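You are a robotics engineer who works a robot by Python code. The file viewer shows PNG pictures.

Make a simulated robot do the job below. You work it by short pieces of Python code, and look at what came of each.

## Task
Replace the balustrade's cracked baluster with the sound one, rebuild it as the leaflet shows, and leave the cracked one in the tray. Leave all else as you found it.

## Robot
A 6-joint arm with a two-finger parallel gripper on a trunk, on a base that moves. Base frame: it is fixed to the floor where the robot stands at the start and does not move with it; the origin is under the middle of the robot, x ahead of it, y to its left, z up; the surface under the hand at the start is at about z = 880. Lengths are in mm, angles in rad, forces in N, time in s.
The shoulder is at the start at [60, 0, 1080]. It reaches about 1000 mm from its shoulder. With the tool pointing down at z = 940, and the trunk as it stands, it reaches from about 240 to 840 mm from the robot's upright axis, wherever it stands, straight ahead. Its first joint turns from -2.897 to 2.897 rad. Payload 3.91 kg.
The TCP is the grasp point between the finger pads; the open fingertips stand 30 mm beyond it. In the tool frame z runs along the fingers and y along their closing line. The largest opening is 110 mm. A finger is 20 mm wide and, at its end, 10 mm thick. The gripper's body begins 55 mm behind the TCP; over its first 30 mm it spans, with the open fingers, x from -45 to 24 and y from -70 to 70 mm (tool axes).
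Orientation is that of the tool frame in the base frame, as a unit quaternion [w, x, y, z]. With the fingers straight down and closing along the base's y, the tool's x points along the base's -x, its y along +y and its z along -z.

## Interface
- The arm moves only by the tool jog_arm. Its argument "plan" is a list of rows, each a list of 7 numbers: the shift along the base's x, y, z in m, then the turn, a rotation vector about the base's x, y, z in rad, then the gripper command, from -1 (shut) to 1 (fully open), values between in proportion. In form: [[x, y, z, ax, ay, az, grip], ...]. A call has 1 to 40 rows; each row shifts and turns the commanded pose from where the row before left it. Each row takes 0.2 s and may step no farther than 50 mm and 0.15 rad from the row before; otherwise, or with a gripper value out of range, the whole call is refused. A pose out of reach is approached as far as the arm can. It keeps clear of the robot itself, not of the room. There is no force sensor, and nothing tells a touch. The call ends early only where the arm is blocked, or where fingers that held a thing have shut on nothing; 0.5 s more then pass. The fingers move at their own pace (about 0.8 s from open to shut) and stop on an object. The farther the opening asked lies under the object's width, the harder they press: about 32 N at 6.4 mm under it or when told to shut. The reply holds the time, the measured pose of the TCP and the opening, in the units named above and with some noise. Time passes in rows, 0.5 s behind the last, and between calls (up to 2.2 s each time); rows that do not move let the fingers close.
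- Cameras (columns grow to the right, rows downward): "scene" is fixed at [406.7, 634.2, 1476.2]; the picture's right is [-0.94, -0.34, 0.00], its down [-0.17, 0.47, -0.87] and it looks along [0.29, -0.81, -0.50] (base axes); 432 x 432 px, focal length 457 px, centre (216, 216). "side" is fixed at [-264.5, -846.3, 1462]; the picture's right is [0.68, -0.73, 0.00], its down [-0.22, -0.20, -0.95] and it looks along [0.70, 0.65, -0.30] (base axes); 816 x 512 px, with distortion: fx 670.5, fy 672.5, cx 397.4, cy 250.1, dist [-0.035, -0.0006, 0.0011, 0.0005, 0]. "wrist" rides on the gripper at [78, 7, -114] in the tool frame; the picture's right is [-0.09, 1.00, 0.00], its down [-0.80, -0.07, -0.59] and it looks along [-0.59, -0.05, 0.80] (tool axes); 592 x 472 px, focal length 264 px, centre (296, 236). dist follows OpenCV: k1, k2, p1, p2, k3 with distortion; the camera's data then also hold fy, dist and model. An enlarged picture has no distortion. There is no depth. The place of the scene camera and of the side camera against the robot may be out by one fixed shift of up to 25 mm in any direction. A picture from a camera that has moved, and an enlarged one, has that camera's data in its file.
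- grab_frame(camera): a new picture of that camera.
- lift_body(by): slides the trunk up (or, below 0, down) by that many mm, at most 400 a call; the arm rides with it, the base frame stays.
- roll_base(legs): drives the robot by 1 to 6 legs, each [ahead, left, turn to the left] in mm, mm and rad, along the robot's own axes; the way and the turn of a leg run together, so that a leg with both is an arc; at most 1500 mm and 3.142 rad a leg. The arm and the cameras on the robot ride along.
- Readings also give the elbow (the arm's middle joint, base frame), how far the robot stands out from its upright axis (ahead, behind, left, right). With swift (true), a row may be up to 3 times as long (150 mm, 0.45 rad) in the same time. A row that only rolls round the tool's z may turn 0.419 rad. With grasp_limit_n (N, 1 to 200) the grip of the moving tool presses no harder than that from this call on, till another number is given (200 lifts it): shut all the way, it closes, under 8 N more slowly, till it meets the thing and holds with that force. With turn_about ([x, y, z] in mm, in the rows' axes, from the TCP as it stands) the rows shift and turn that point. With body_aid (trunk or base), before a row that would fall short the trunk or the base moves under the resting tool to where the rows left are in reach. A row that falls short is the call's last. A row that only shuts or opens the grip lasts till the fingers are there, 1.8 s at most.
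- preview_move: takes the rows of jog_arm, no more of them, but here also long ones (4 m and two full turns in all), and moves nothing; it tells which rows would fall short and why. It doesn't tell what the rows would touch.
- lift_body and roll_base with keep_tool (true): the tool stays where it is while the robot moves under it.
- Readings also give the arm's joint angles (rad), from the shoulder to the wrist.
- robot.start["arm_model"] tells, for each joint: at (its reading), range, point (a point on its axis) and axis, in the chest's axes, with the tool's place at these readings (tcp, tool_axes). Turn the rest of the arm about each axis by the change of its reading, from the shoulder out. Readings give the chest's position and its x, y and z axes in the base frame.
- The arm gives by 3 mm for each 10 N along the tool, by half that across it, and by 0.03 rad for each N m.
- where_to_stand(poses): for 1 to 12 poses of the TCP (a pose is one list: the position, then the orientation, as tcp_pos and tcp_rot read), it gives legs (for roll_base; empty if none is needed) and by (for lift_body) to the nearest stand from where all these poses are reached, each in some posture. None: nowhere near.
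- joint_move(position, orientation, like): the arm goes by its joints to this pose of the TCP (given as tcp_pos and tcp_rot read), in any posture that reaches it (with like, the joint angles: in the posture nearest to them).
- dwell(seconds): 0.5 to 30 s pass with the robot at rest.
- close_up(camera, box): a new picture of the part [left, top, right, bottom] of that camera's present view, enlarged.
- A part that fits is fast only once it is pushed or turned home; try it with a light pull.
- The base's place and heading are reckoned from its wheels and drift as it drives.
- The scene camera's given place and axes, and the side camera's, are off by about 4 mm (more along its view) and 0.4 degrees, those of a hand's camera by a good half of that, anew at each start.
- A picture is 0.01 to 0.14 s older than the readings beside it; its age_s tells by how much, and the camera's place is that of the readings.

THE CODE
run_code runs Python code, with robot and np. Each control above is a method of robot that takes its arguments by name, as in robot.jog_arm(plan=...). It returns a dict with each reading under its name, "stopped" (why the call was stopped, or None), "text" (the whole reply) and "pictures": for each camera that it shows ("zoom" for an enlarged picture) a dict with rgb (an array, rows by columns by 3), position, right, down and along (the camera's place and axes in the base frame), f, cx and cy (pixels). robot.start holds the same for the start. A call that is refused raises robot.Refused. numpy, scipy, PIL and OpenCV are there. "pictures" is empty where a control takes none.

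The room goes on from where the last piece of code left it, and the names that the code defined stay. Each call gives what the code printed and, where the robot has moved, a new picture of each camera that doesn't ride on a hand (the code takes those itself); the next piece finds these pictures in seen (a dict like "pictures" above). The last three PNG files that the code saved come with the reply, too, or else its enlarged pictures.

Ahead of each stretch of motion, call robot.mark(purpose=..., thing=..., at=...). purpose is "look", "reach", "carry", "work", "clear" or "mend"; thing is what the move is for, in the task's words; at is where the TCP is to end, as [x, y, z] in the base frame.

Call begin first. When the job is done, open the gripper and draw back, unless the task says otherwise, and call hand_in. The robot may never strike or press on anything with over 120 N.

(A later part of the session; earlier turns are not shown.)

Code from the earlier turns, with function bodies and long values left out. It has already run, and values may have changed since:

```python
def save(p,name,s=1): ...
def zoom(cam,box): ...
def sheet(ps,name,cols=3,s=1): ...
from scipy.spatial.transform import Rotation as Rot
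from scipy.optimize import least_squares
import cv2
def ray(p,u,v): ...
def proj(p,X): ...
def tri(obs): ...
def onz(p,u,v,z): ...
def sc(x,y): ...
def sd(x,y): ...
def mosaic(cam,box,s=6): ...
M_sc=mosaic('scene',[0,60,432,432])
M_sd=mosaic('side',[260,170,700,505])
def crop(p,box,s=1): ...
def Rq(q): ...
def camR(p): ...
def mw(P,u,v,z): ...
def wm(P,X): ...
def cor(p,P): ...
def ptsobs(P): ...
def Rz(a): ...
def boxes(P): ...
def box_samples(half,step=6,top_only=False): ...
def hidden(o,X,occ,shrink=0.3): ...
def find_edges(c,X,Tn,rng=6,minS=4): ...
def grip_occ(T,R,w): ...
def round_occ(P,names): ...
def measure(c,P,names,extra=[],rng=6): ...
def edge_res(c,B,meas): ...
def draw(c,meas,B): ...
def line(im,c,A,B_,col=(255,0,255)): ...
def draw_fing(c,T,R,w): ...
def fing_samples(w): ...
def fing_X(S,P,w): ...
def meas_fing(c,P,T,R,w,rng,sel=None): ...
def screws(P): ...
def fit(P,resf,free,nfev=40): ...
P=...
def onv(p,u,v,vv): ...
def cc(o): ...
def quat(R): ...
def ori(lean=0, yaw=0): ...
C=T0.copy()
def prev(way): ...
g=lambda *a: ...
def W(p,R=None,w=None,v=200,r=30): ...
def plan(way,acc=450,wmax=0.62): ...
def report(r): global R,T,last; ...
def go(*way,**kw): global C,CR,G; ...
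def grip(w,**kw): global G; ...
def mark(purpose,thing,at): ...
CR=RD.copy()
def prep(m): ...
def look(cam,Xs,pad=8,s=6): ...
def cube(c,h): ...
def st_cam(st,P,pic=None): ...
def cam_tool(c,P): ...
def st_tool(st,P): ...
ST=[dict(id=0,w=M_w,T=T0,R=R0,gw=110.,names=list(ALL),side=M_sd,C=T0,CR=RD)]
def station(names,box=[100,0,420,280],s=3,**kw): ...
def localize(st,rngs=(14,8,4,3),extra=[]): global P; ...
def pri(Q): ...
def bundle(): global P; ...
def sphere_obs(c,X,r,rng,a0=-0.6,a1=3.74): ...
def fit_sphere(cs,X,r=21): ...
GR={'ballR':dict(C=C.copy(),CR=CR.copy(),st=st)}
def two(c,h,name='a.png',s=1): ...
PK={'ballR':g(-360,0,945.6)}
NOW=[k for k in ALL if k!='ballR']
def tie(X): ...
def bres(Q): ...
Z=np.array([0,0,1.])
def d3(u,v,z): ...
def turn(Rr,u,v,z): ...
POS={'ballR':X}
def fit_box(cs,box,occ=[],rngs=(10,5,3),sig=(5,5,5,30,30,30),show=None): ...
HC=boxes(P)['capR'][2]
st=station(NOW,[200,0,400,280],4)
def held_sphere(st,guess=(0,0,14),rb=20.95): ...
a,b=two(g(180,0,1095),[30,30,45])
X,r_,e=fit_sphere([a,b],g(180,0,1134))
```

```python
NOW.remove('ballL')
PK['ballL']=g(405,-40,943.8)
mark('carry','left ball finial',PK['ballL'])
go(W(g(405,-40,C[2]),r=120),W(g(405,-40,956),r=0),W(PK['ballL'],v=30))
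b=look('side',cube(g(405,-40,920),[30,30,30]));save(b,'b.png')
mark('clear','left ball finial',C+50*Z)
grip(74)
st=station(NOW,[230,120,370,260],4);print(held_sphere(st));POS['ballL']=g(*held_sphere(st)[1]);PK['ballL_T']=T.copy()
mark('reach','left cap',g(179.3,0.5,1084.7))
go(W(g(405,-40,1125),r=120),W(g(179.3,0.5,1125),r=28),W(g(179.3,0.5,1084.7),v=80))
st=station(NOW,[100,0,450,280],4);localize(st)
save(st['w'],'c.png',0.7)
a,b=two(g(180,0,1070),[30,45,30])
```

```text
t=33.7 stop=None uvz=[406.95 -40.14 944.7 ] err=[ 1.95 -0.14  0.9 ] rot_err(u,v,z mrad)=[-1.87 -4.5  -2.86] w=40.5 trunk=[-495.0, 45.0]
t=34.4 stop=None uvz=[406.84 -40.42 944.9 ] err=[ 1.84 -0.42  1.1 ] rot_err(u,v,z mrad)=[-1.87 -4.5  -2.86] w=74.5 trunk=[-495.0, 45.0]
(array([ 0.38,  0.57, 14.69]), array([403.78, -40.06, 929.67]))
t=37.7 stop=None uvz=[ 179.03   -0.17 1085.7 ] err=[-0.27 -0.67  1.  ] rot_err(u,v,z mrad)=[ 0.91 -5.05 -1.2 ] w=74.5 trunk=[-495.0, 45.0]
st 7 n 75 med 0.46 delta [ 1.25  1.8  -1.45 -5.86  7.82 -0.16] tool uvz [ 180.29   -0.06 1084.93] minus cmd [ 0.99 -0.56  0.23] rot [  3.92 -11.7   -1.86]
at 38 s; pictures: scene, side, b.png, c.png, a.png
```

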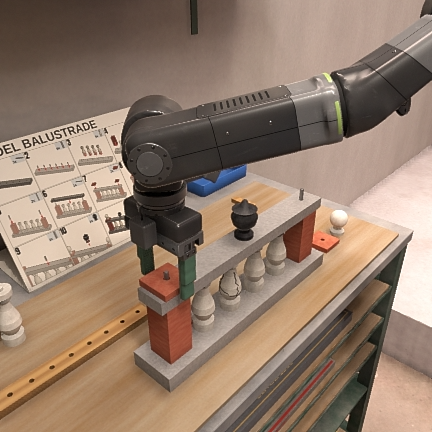

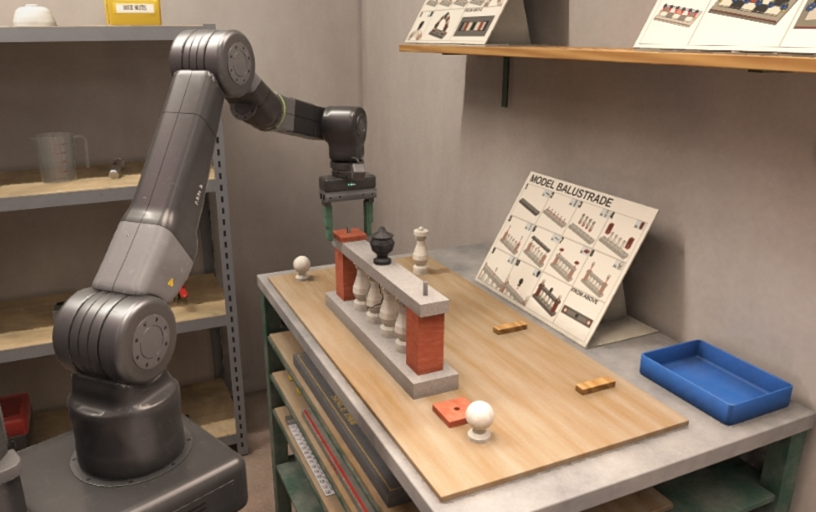

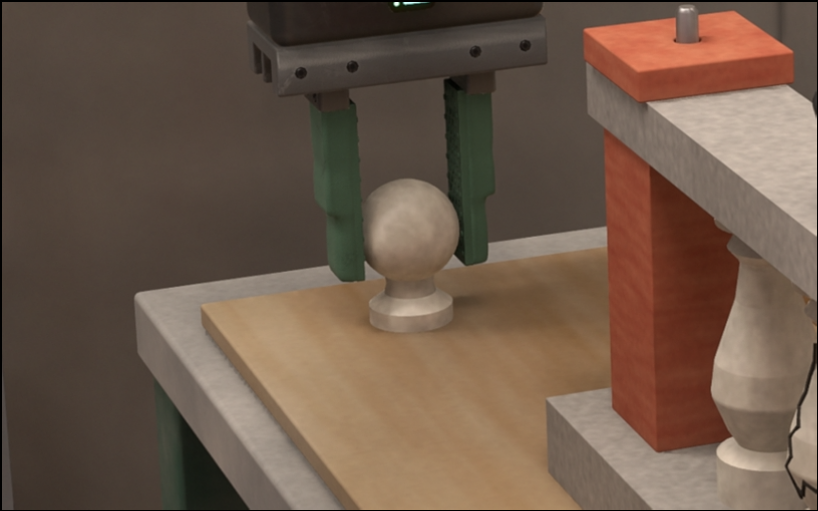

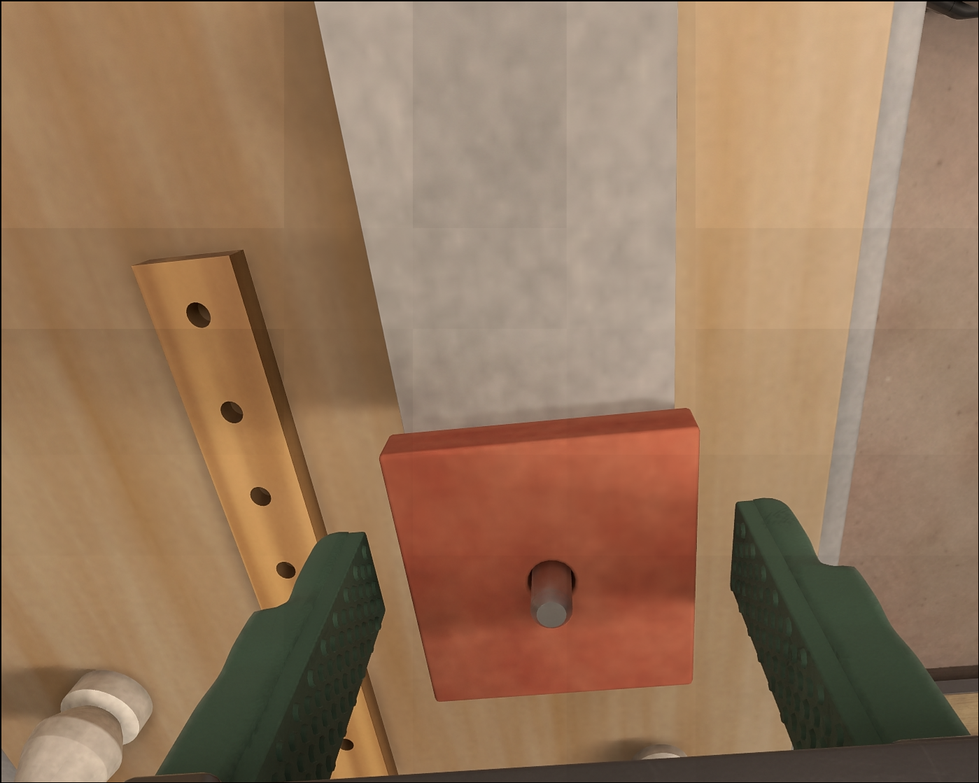

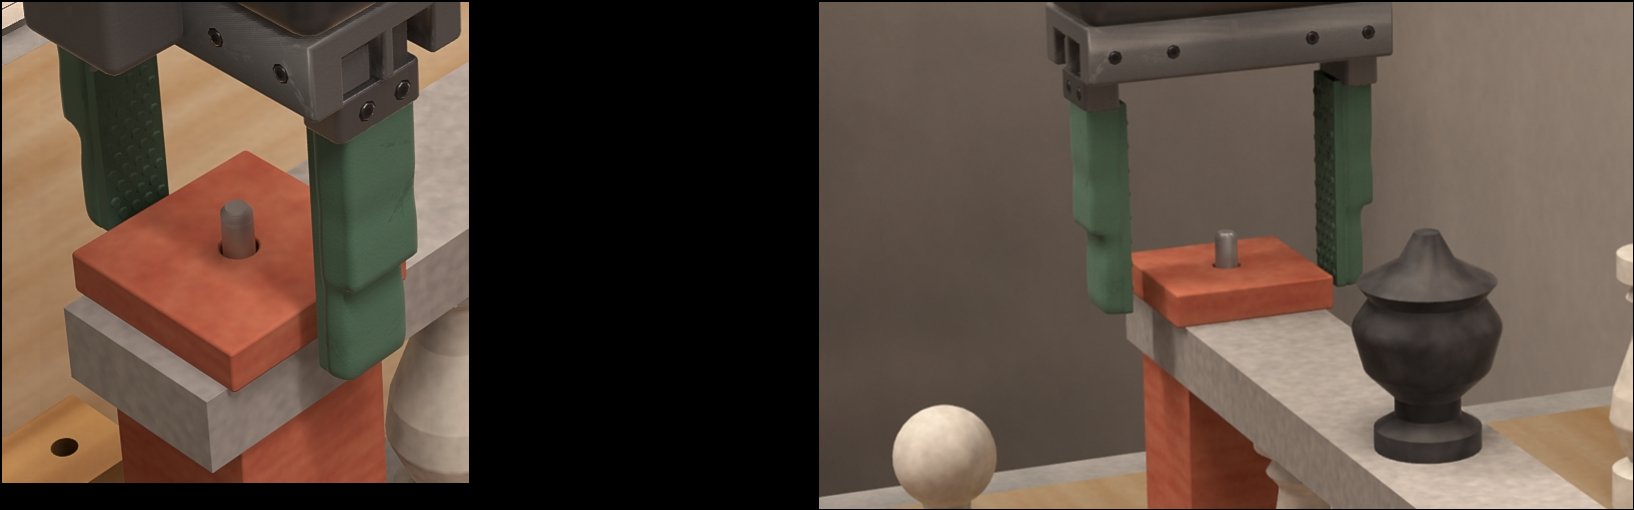

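```python
grip(0)
GR['capL']=dict(C=C.copy(),CR=CR.copy())
mark('work','left cap',C+38*Z)
go(W(C+d3(0,0,8),v=30,r=0),W(C+d3(0,0,38),v=50))
a,b=two(g(180,0,1080),[30,45,30])
bx=fit_box([a,b],(T-25.3*Z,Rz(P['th']),HC),grip_occ(T,R,57))
# round parts, from the start mosaics
cs_,cd=cor(M_sc,P),cor(M_sd,P)
print('urn top',wm(P,tri([(cs_,750+719,600+241),(cd,350+392,100+245.5)])[0]))
for a_,b_,c_,o in [((633,340),(800,340),cs_,(750,600)),((316.5,343),(467.5,343),cd,(350,100))]:
    for q in (a_,b_):
        o_,d=ray(c_,q[0]+o[0],q[1]+o[1]);n=np.cross(d,Z);print('urn radius',abs((g(0,0,0)-o_)@n)/np.linalg.norm(n))
```

```text
t=38.9 stop=None uvz=[ 180.01   -0.68 1085.3 ] err=[ 0.71 -1.18  0.6 ] rot_err(u,v,z mrad)=[-0.75 -6.16 -1.2 ] w=57.0 trunk=[-495.0, 45.0]
t=40.4 stop=None uvz=[ 179.06   -1.16 1122.4 ] err=[-0.24 -1.66 -0.3 ] rot_err(u,v,z mrad)=[ 2.03 -6.71 -1.2 ] w=57.0 trunk=[-495.0, 45.0]
box uvz [ 179.31   -0.45 1097.68] bottom 1092.03 rot(u,v,z) [-1.83  2.07 -0.41] n [62, 71] med 0.51
urn top [  -0.02    0.27 1124.01]
urn radius 23.51339948520211
urn radius 23.460219415428472
urn radius 23.405395149948216
urn radius 23.595423315518822
at 40 s; pictures: scene, side, a.png
```

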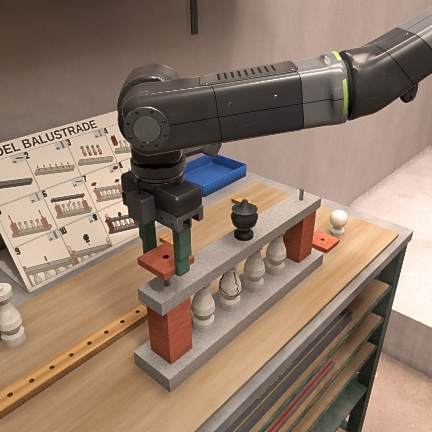

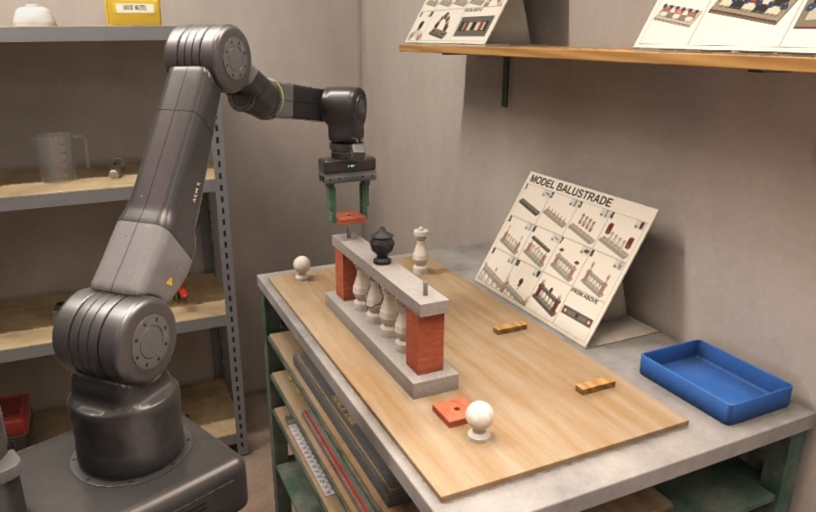

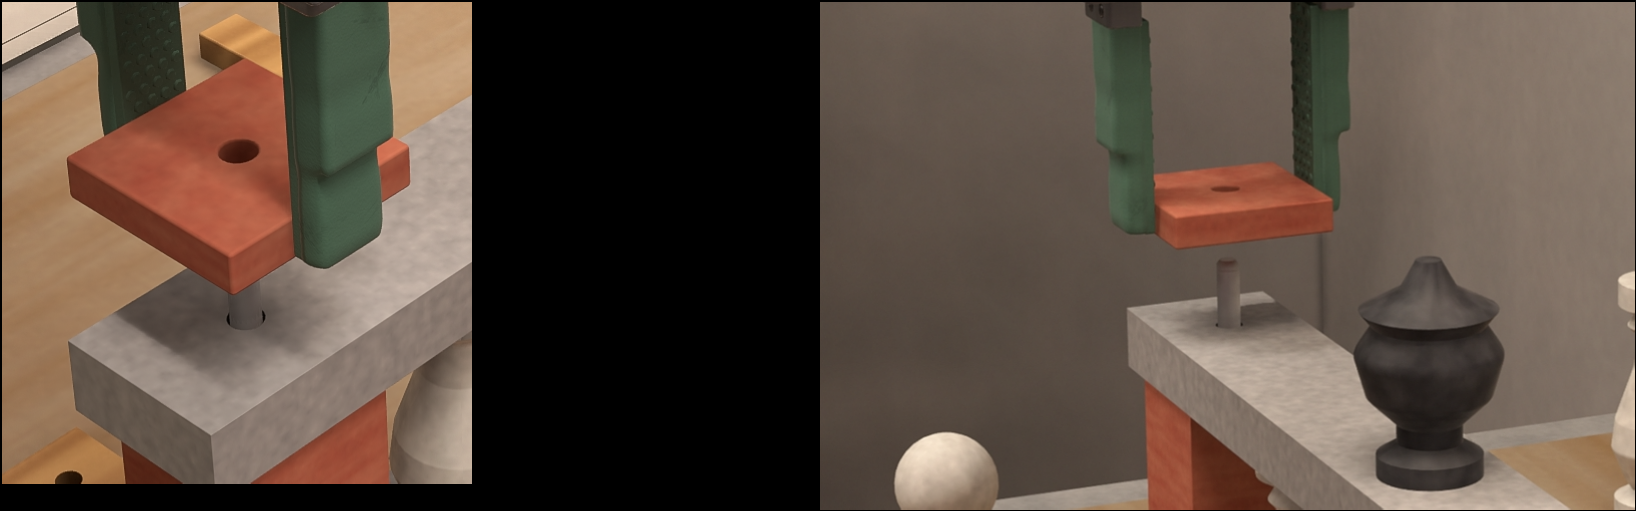

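```python
NOW.remove('capL')
PK['capL']=g(341,-40,921.8)
mark('carry','left cap',PK['capL'])
go(W(g(341,-40,C[2]),r=70),W(g(341,-40,933),r=0),W(PK['capL'],v=30))
mark('clear','left cap',C+50*Z)
grip(72);PK['capL_T']=T.copy()
mark('reach','rail',g(0,0.8,1072))
go(W(g(341,-40,1128),r=70),W(g(180,0.8,1128),r=40),W(g(0,0.8,1128),r=42),W(g(0,0.8,1072),v=70))
st=station(NOW,[0,0,450,280],3);localize(st)
save(st['w'],'c.png',0.7)
a,b=two(g(0,0,1085),[30,45,45])
```

```text
t=43.2 stop=None uvz=[340.75 -39.95 922.  ] err=[-0.25  0.05  0.2 ] rot_err(u,v,z mrad)=[ 3.66  1.62 -1.19] w=57.0 trunk=[-495.0, 45.0]
t=44.2 stop=None uvz=[340.51 -40.28 921.9 ] err=[-0.49 -0.28  0.1 ] rot_err(u,v,z mrad)=[ 2.    0.5  -1.19] w=72.4 trunk=[-495.0, 45.0]
t=48.9 stop=None uvz=[  -0.03    1.65 1073.5 ] err=[-0.03  0.85  1.5 ] rot_err(u,v,z mrad)=[ 3.66  1.62 -1.19] w=72.4 trunk=[-495.0, 45.0]
st 8 n 77 med 0.23 delta [ 0.88  0.07  0.28 -0.99  0.68  0.43] tool uvz [  -0.29    1.48 1074.42] minus cmd [-0.29  0.68  2.42] rot [ 3.87  1.03 -1.79]
at 49 s; pictures: scene, side, c.png, a.png
```

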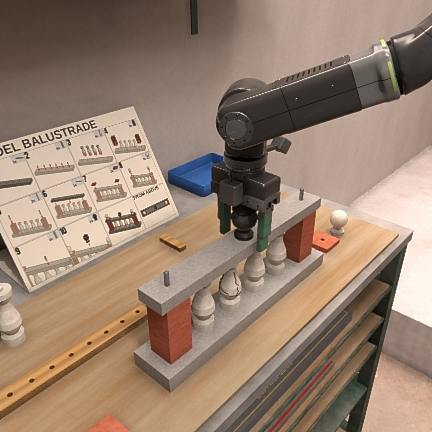

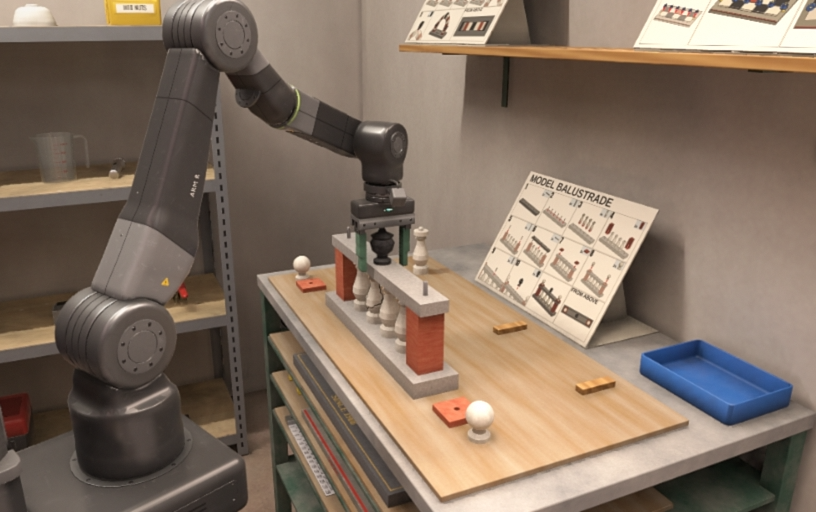

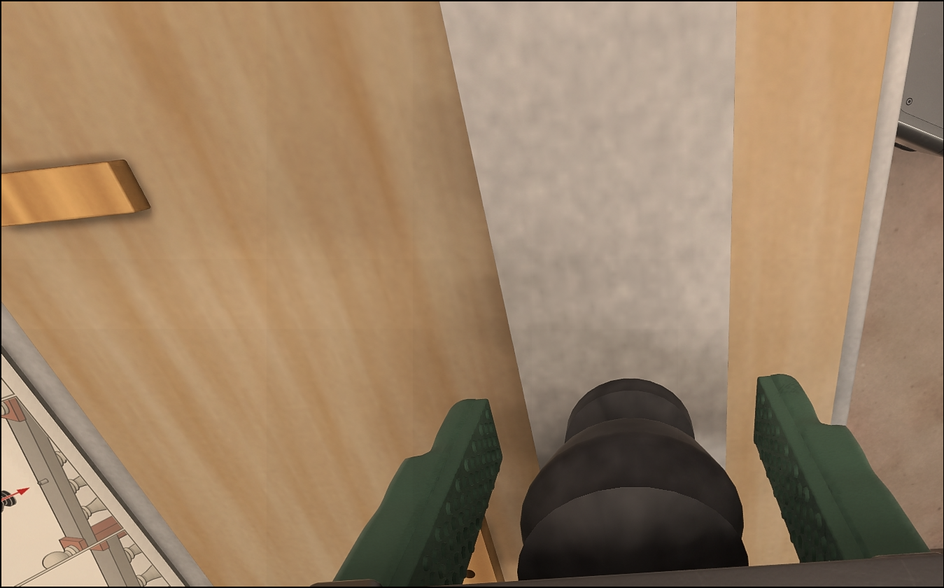

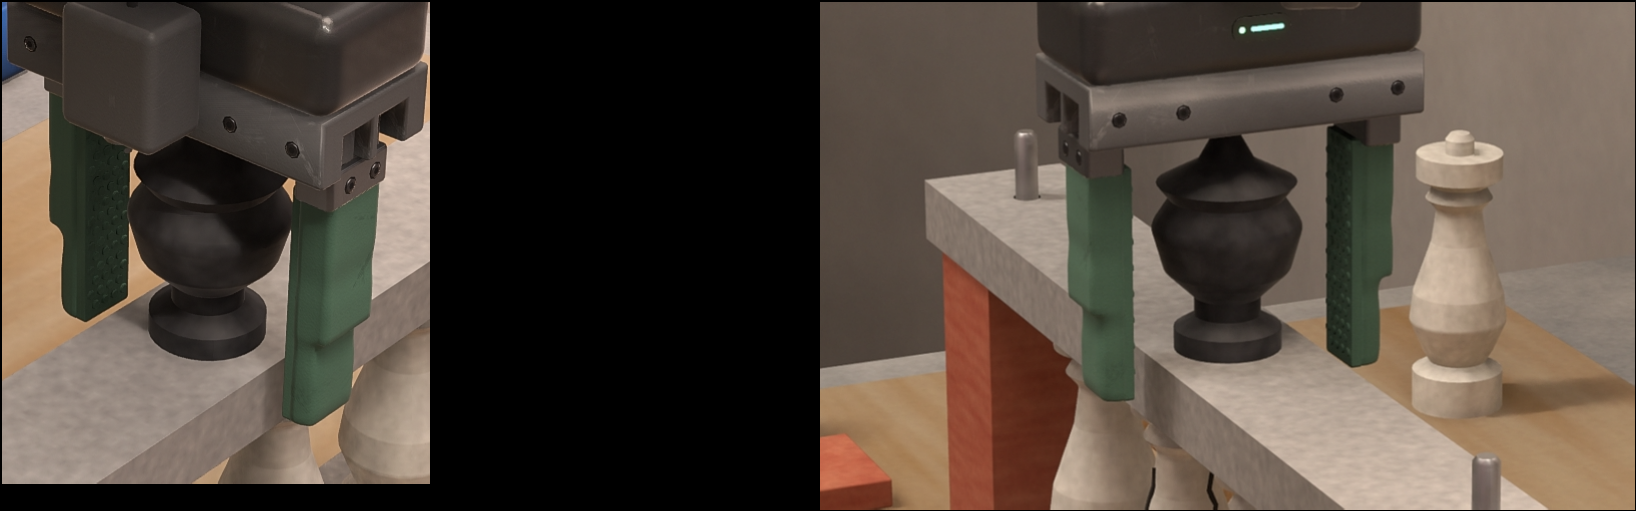

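```python
go(W(C+d3(0,-1.4,-2.3),v=15))
grip(0)
GR['rail']=dict(C=C.copy(),CR=CR.copy(),T=T.copy())
def rail_pics(z,u=0,v=0):
    cb=cube(g(u,v,z),[218,28,30])
    return [cor(look('scene',cb,2,4),P),cor(look('side',cb,2,5),P)]
HR=boxes(P)['rail'][2]
def rail_fit(cs,ce,show='a.png'):
    bx=fit_box(cs,(ce,Rz(P['th']),HR),grip_occ(T,R,last['grip_width'])+[(ce+46*Z,Rz(P['th']),np.array([24,24,35]))],rngs=(12,6,3),sig=(5,5,5,20,20,20),show=show)
    print(' holes',[wm(P,bx[0]+bx[1]@np.array([0,s*180.05,-HR[2]])) for s in(1,-1)])
    return bx
mark('work','rail',C+60*Z)
go(W(C+10*Z,v=15))
cs=rail_pics(1050);bx=rail_fit(cs,g(0,0,1052))
```

```text
t=49.8 stop=None uvz=[  -0.07   -1.36 1070.2 ] err=[-0.07 -0.76  0.5 ] rot_err(u,v,z mrad)=[ 3.66  1.62 -1.19] w=72.4 trunk=[-495.0, 45.0]
t=50.8 stop=None uvz=[  -0.29   -0.84 1070.6 ] err=[-0.29 -0.24  0.9 ] rot_err(u,v,z mrad)=[ 4.77 -0.04 -1.19] w=52.1 trunk=[-495.0, 45.0]
t=52.2 stop=None uvz=[   1.14   -0.78 1081.8 ] err=[ 1.14 -0.18  2.1 ] rot_err(u,v,z mrad)=[ 4.77 -0.04 -1.19] w=52.1 trunk=[-495.0, 45.0]
box uvz [   0.54   -0.59 1049.55] bottom 1038.55 rot(u,v,z) [ 3.46 -0.87  1.44] n [160, 153] med 0.49
 holes [array([ 180.58,   -0.89, 1038.39]), array([-179.52,   -0.37, 1038.7 ])]
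at 52 s; pictures: scene, side, a.png
```

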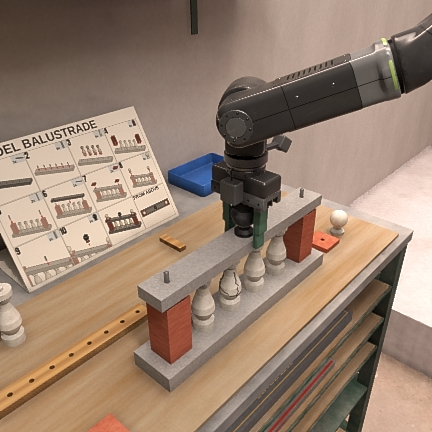

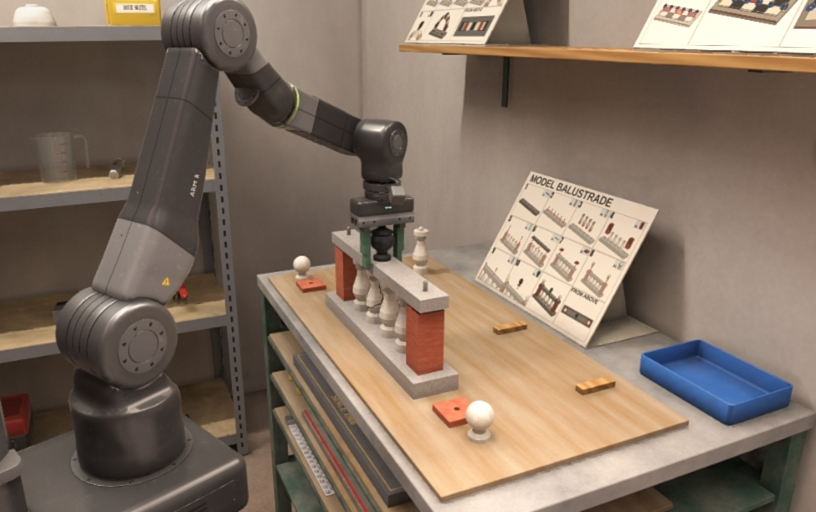

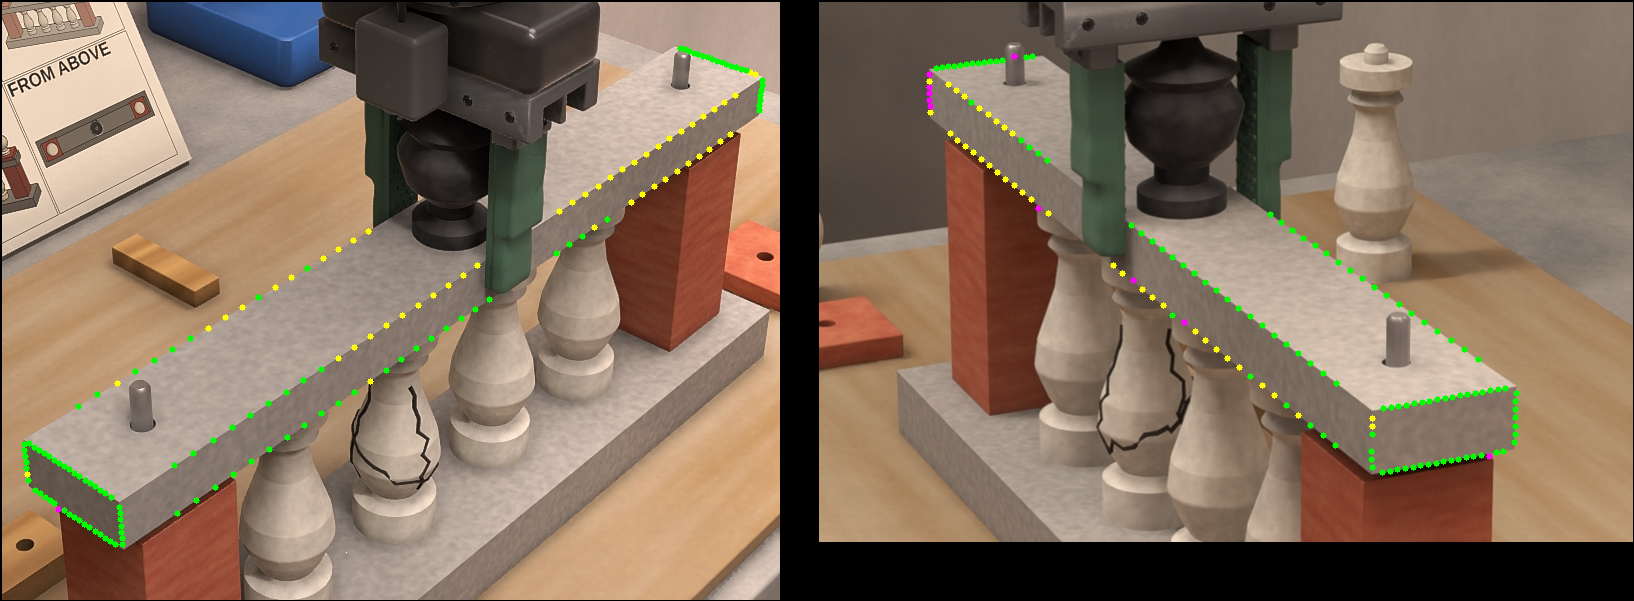

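```python
def find_screws(c,Tt,Rt,sg,idx):
    out=[]
    gr=c['g'].mean(2)
    for X in Tt+(screws(P)[idx]*[sg,1,1])@Rt.T:
        a=proj(c,X)[0];rad=2.4*c['f']/((X-c['position'])@c['along'])
        D=cv2.GaussianBlur(gr,(0,0),rad*0.7)-cv2.GaussianBlur(gr,(0,0),rad*1.1)
        n=int(rad*2.2);x,y=int(a[0]),int(a[1]);sub=D[y-n:y+n+1,x-n:x+n+1];j,i=np.unravel_index(sub.argmin(),sub.shape);x+=i-n;y+=j-n
        f=lambda p,q,r:0.5*(p-r)/(p-2*q+r)
        out.append((x+0.5+f(*D[y,x-1:x+2]),y+0.5+f(*D[y-1:y+2,x])))
    return np.array(out)
def tool_by_screws(a,b):
    ua=find_screws(a,T,R,-1,[2,3]);ub=find_screws(b,T,R,1,[0,1,2,3])
    s=least_squares(lambda x:np.r_[(proj(a,x+(screws(P)[[2,3]]*[-1,1,1])@R.T)-ua).ravel(),(proj(b,x+screws(P)@R.T)-ub).ravel()],T,loss='soft_l1')
    print('tool by screws',wm(P,s.x),s.fun);return s.x
T_,R_=T,R
T,R=ST[8]['T'],ST[8]['R'];tool_by_screws(a,b)
T,R=T_,R_
a,b=two(g(0,0,1095),[30,45,55]);tool_by_screws(a,b)
NOW.remove('rail');NOW.remove('urn')
st=station(NOW,[0,0,450,280],3);save(st['w'],'c.png',0.7)
def rail_in_hand(st):
    c=st_cam(st,P);Tt,Rt=cam_tool(c,P);x=np.array([0,17.,0,0])
    xs=np.linspace(25,80,20)
    f=lambda x:np.array([Tt+Rt@np.array([t,s*P['Wr']+x[0]+x[2]*1e-3*t,x[1]+x[3]*1e-3*t]) for s in(-1,1) for t in xs])
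    for rng in(14,5,3):
        m,n,ok=find_edges(c,f(x),np.tile(Rt[:,0],(40,1)),rng)
        x=least_squares(lambda x:((proj(c,f(x))-m)*n).sum(1)[ok],x,loss='soft_l1').x
    print('rail in hand: y, top z, yaw, pitch',x);return x
rail_in_hand(ST[8]);rail_in_hand(st)
```

```text
tool by screws [   0.11    1.72 1073.88] [-0.07  0.52  0.2  -0.14  0.36 -0.05  0.26  0.06 -0.   -0.09 -0.37 -0.25]
tool by screws [   0.63    0.23 1077.15] [-0.5  -0.83 -0.3  -1.29  0.04 -0.09 -0.13  0.24 -0.42  0.82 -0.8   1.01]
rail in hand: y, top z, yaw, pitch [ 1.45 20.46 -5.25  1.26]
rail in hand: y, top z, yaw, pitch [ 0.03 16.89 -4.7   2.6 ]
at 52 s; pictures: a.png, c.png
```

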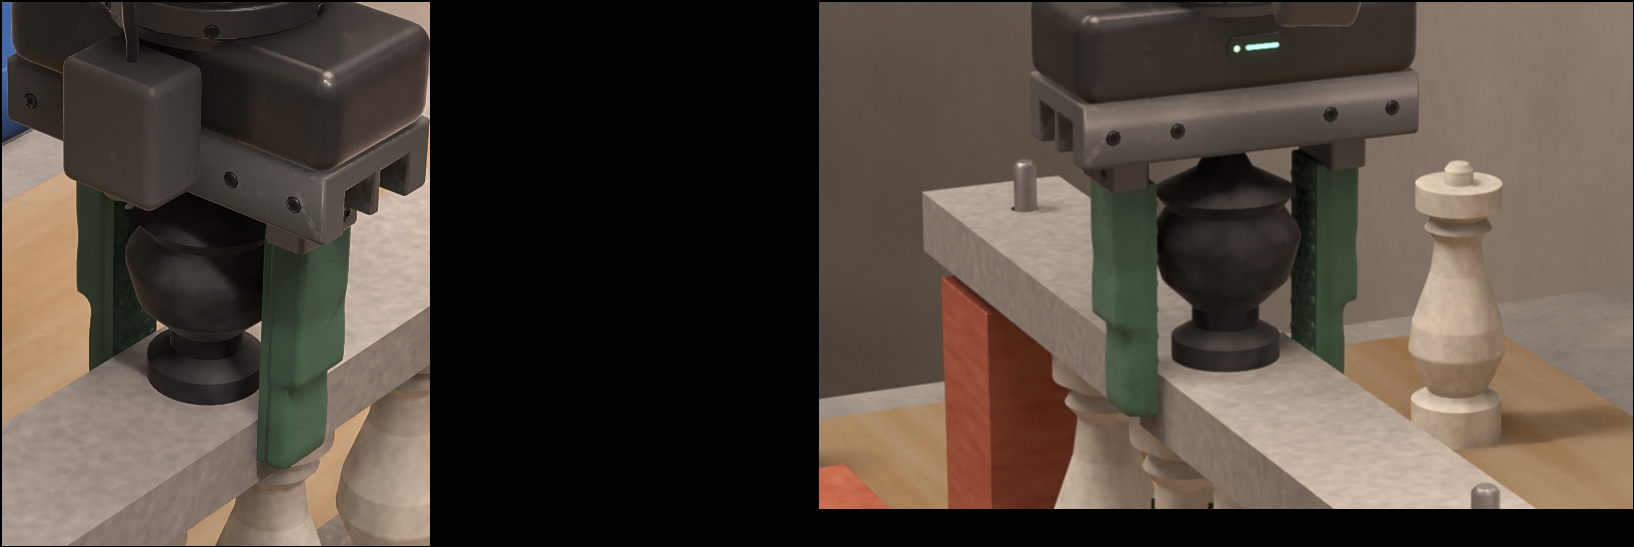

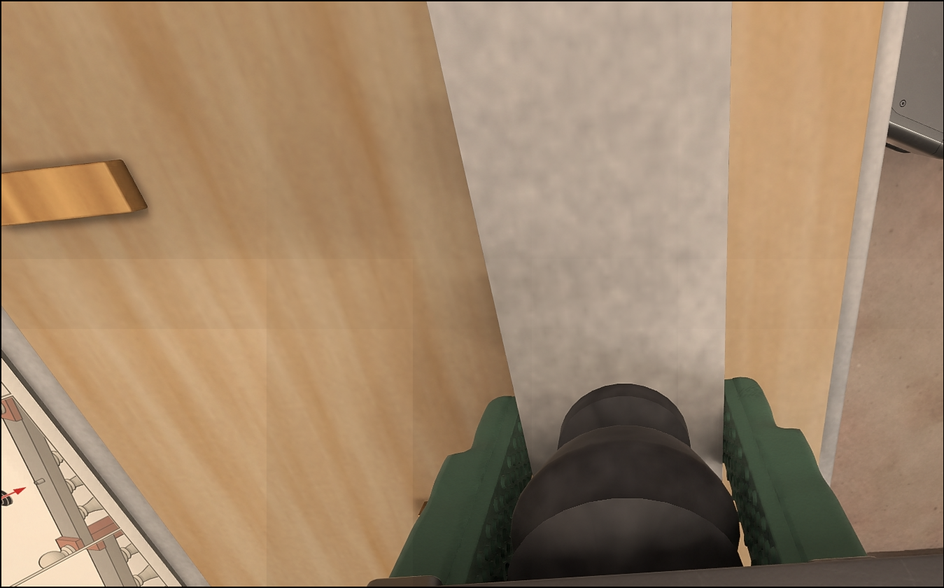

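```python
go(W(C+d3(-0.4,0.5,10),v=30,r=0),W(C+d3(-0.4,0.5,56),v=40))
cs=rail_pics(1085);bx=rail_fit(cs,g(0,0,1105.5))
st=station(NOW,[200,0,400,150],3);rail_in_hand(st)
GR['rail_up']=dict(C=C.copy(),CR=CR.copy(),bx=bx)
```

```text
t=54.2 stop=None uvz=[   0.74   -0.18 1137.3 ] err=[ 1.14 -0.08  1.6 ] rot_err(u,v,z mrad)=[ 6.43  1.08 -1.19] w=52.1 trunk=[-495.0, 45.0]
box uvz [   0.8     0.45 1109.67] bottom 1098.67 rot(u,v,z) [ 0.78 -0.09  0.16] n [154, 138] med 0.14
 holes [array([ 180.85,    0.41, 1098.65]), array([-179.25,    0.47, 1098.68])]
rail in hand: y, top z, yaw, pitch [ 0.03 17.01 -4.73  0.39]
at 54 s; pictures: scene, side, a.png
```

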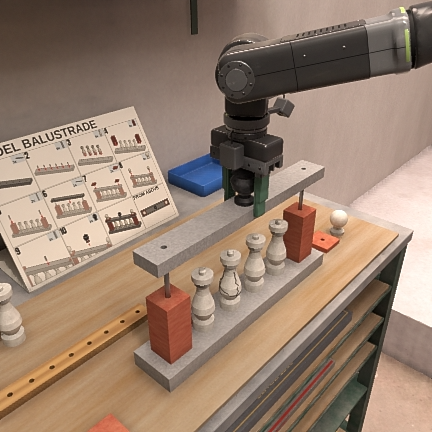

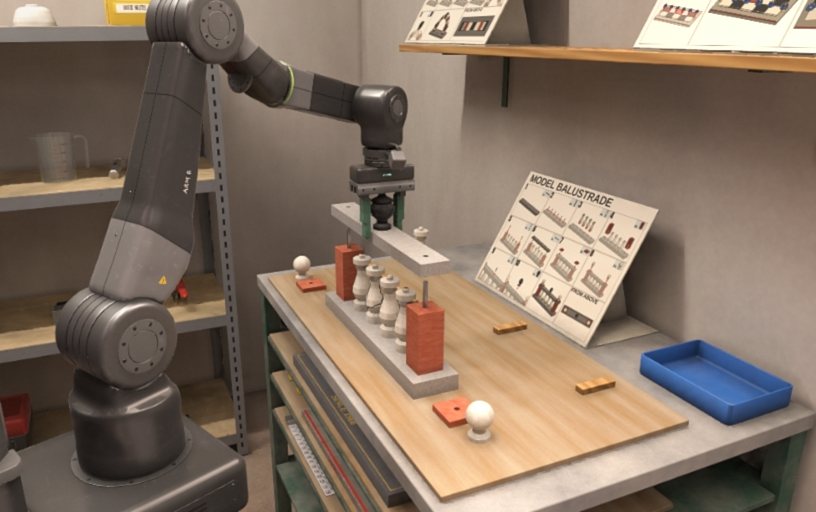

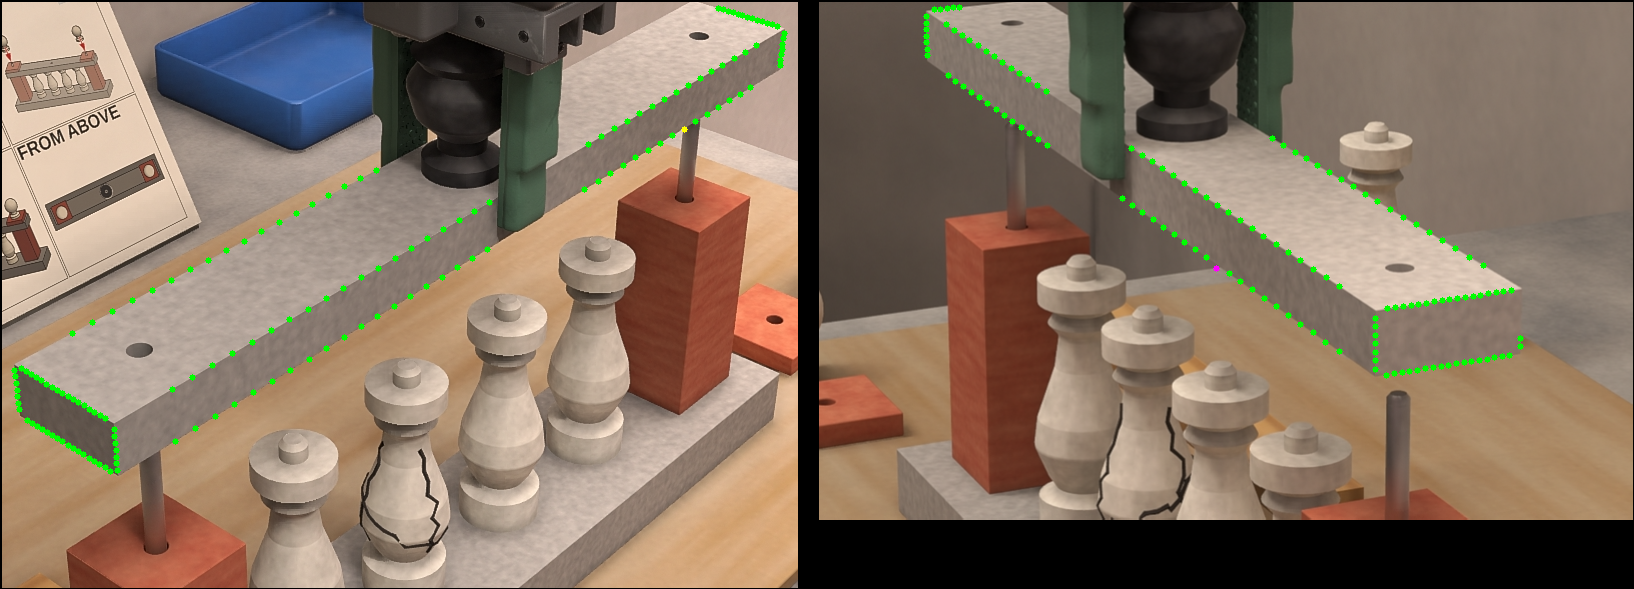

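```python
PK['rail']=g(-190,255,941.0)
mark('carry','rail',PK['rail'])
go(W(g(-190,255,C[2]),r=160,v=150),W(g(-190,255,955),r=0,v=130),W(PK['rail'],v=25))
cs=rail_pics(920,-190,255)
occ0=lambda:[boxes(P)[k] for k in('postL','postR')]+round_occ(P,NOW)
bx=fit_box(cs,(g(-190,255,914),Rz(P['th']),HR),grip_occ(T,R,52)+occ0(),rngs=(12,6,3),show='a.png')
```

```text
t=59.3 stop=None uvz=[-191.   255.1  942.1] err=[-1.   0.1  1.1] rot_err(u,v,z mrad)=[ 4.77 -0.04 -1.19] w=52.1 trunk=[-495.0, 45.0]
box uvz [-190.04  255.57  914.27] bottom 903.26 rot(u,v,z) [-1.03  0.13 -0.72] n [160, 160] med 0.12
at 59 s; pictures: scene, side, a.png
```

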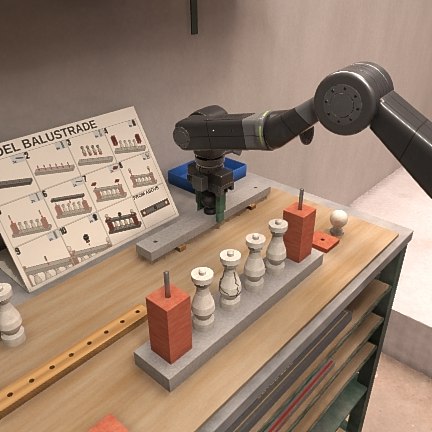

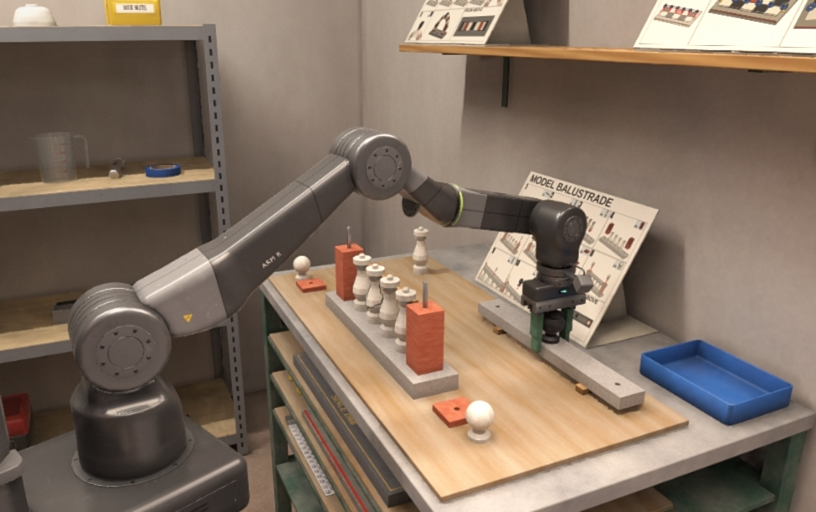

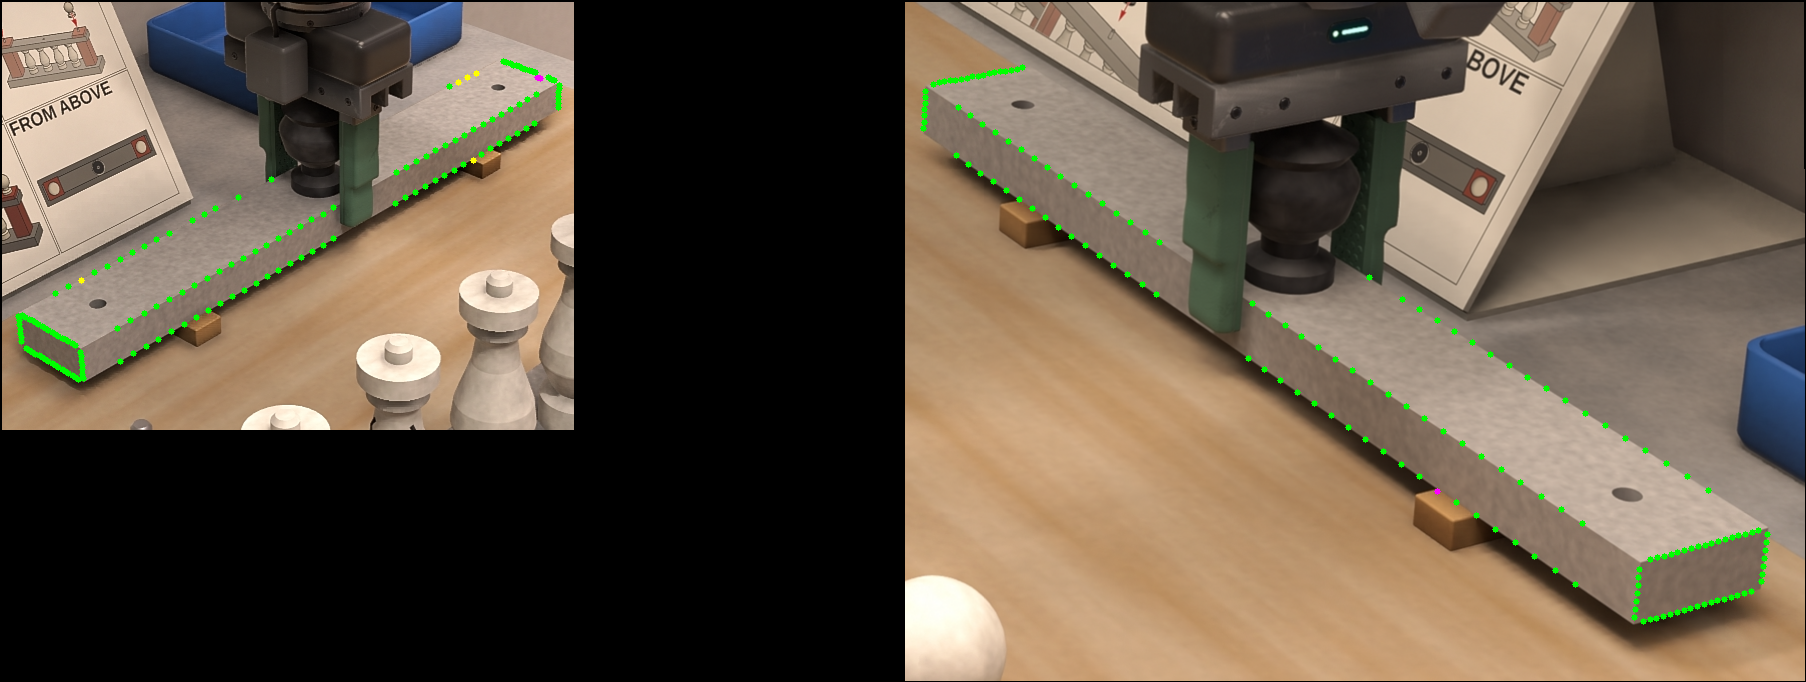

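```python
POS['rail']=bx;PK['rail_T']=T.copy()
cb=cube(g(0,0,1000),[205,25,85])
A1=cor(look('scene',cb,2),P);B1=cor(look('side',cb+cube(g(326,244,950),[25,25,65]),2),P)
A2=cor(look('scene',cube(g(326,244,950),[25,25,65]),2),P)
def circ_pts(c,ce,Rr,r,z,part,n=24):
    d=Rr.T@(c['position']-ce);a0=np.arctan2(d[1],d[0])
    a=a0+{'all':np.linspace(0,2*np.pi,2*n,endpoint=False),'front':np.linspace(-1.35,1.35,n)}[part]
    return a
def rev_X(x,items):
    Rr=Rot.from_rotvec([x[3]*1e-3,x[4]*1e-3,0]).as_matrix()
    return x[:3]+np.stack([items[:,0]*np.cos(items[:,2]),items[:,0]*np.sin(items[:,2]),items[:,1]],1)@Rr.T
def fit_circle(cs,ce,r,part='all',rngs=(8,4,3)):
    x=np.r_[ce,r]
    f=lambda x,a:x[:3]+x[3]*np.stack([np.cos(a),np.sin(a),0*a],1)
    for rng in rngs:
        O=[]
        for c in cs:
            a=circ_pts(c,x[:3],np.eye(3),0,0,part);m,n,ok=find_edges(c,f(x,a),np.stack([-np.sin(a),np.cos(a),0*a],1),rng,3);O.append((c,a[ok],m[ok],n[ok]))
        s=least_squares(lambda x:np.concatenate([((proj(c,f(x,a))-m)*n).sum(1)/0.5 for c,a,m,n in O]),x,loss='soft_l1');x=s.x
    return np.r_[wm(P,x[:3]),x[3],np.median(np.abs(s.fun))/2]
for u in(99,33,-33,-99): print(fit_circle([A1,B1],g(u,0,1031.5),17.5))
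save(A1,'a.png');save(B1,'b.png')
```

```text
[ 104.95   -0.02 1031.71   18.02    0.06]
[  34.91   -0.02 1031.71   18.01    0.05]
[ -35.12   -0.01 1031.72   18.      0.06]
[-105.16   -0.01 1031.75   17.99    0.1 ]
at 59 s; pictures: a.png, b.png
```

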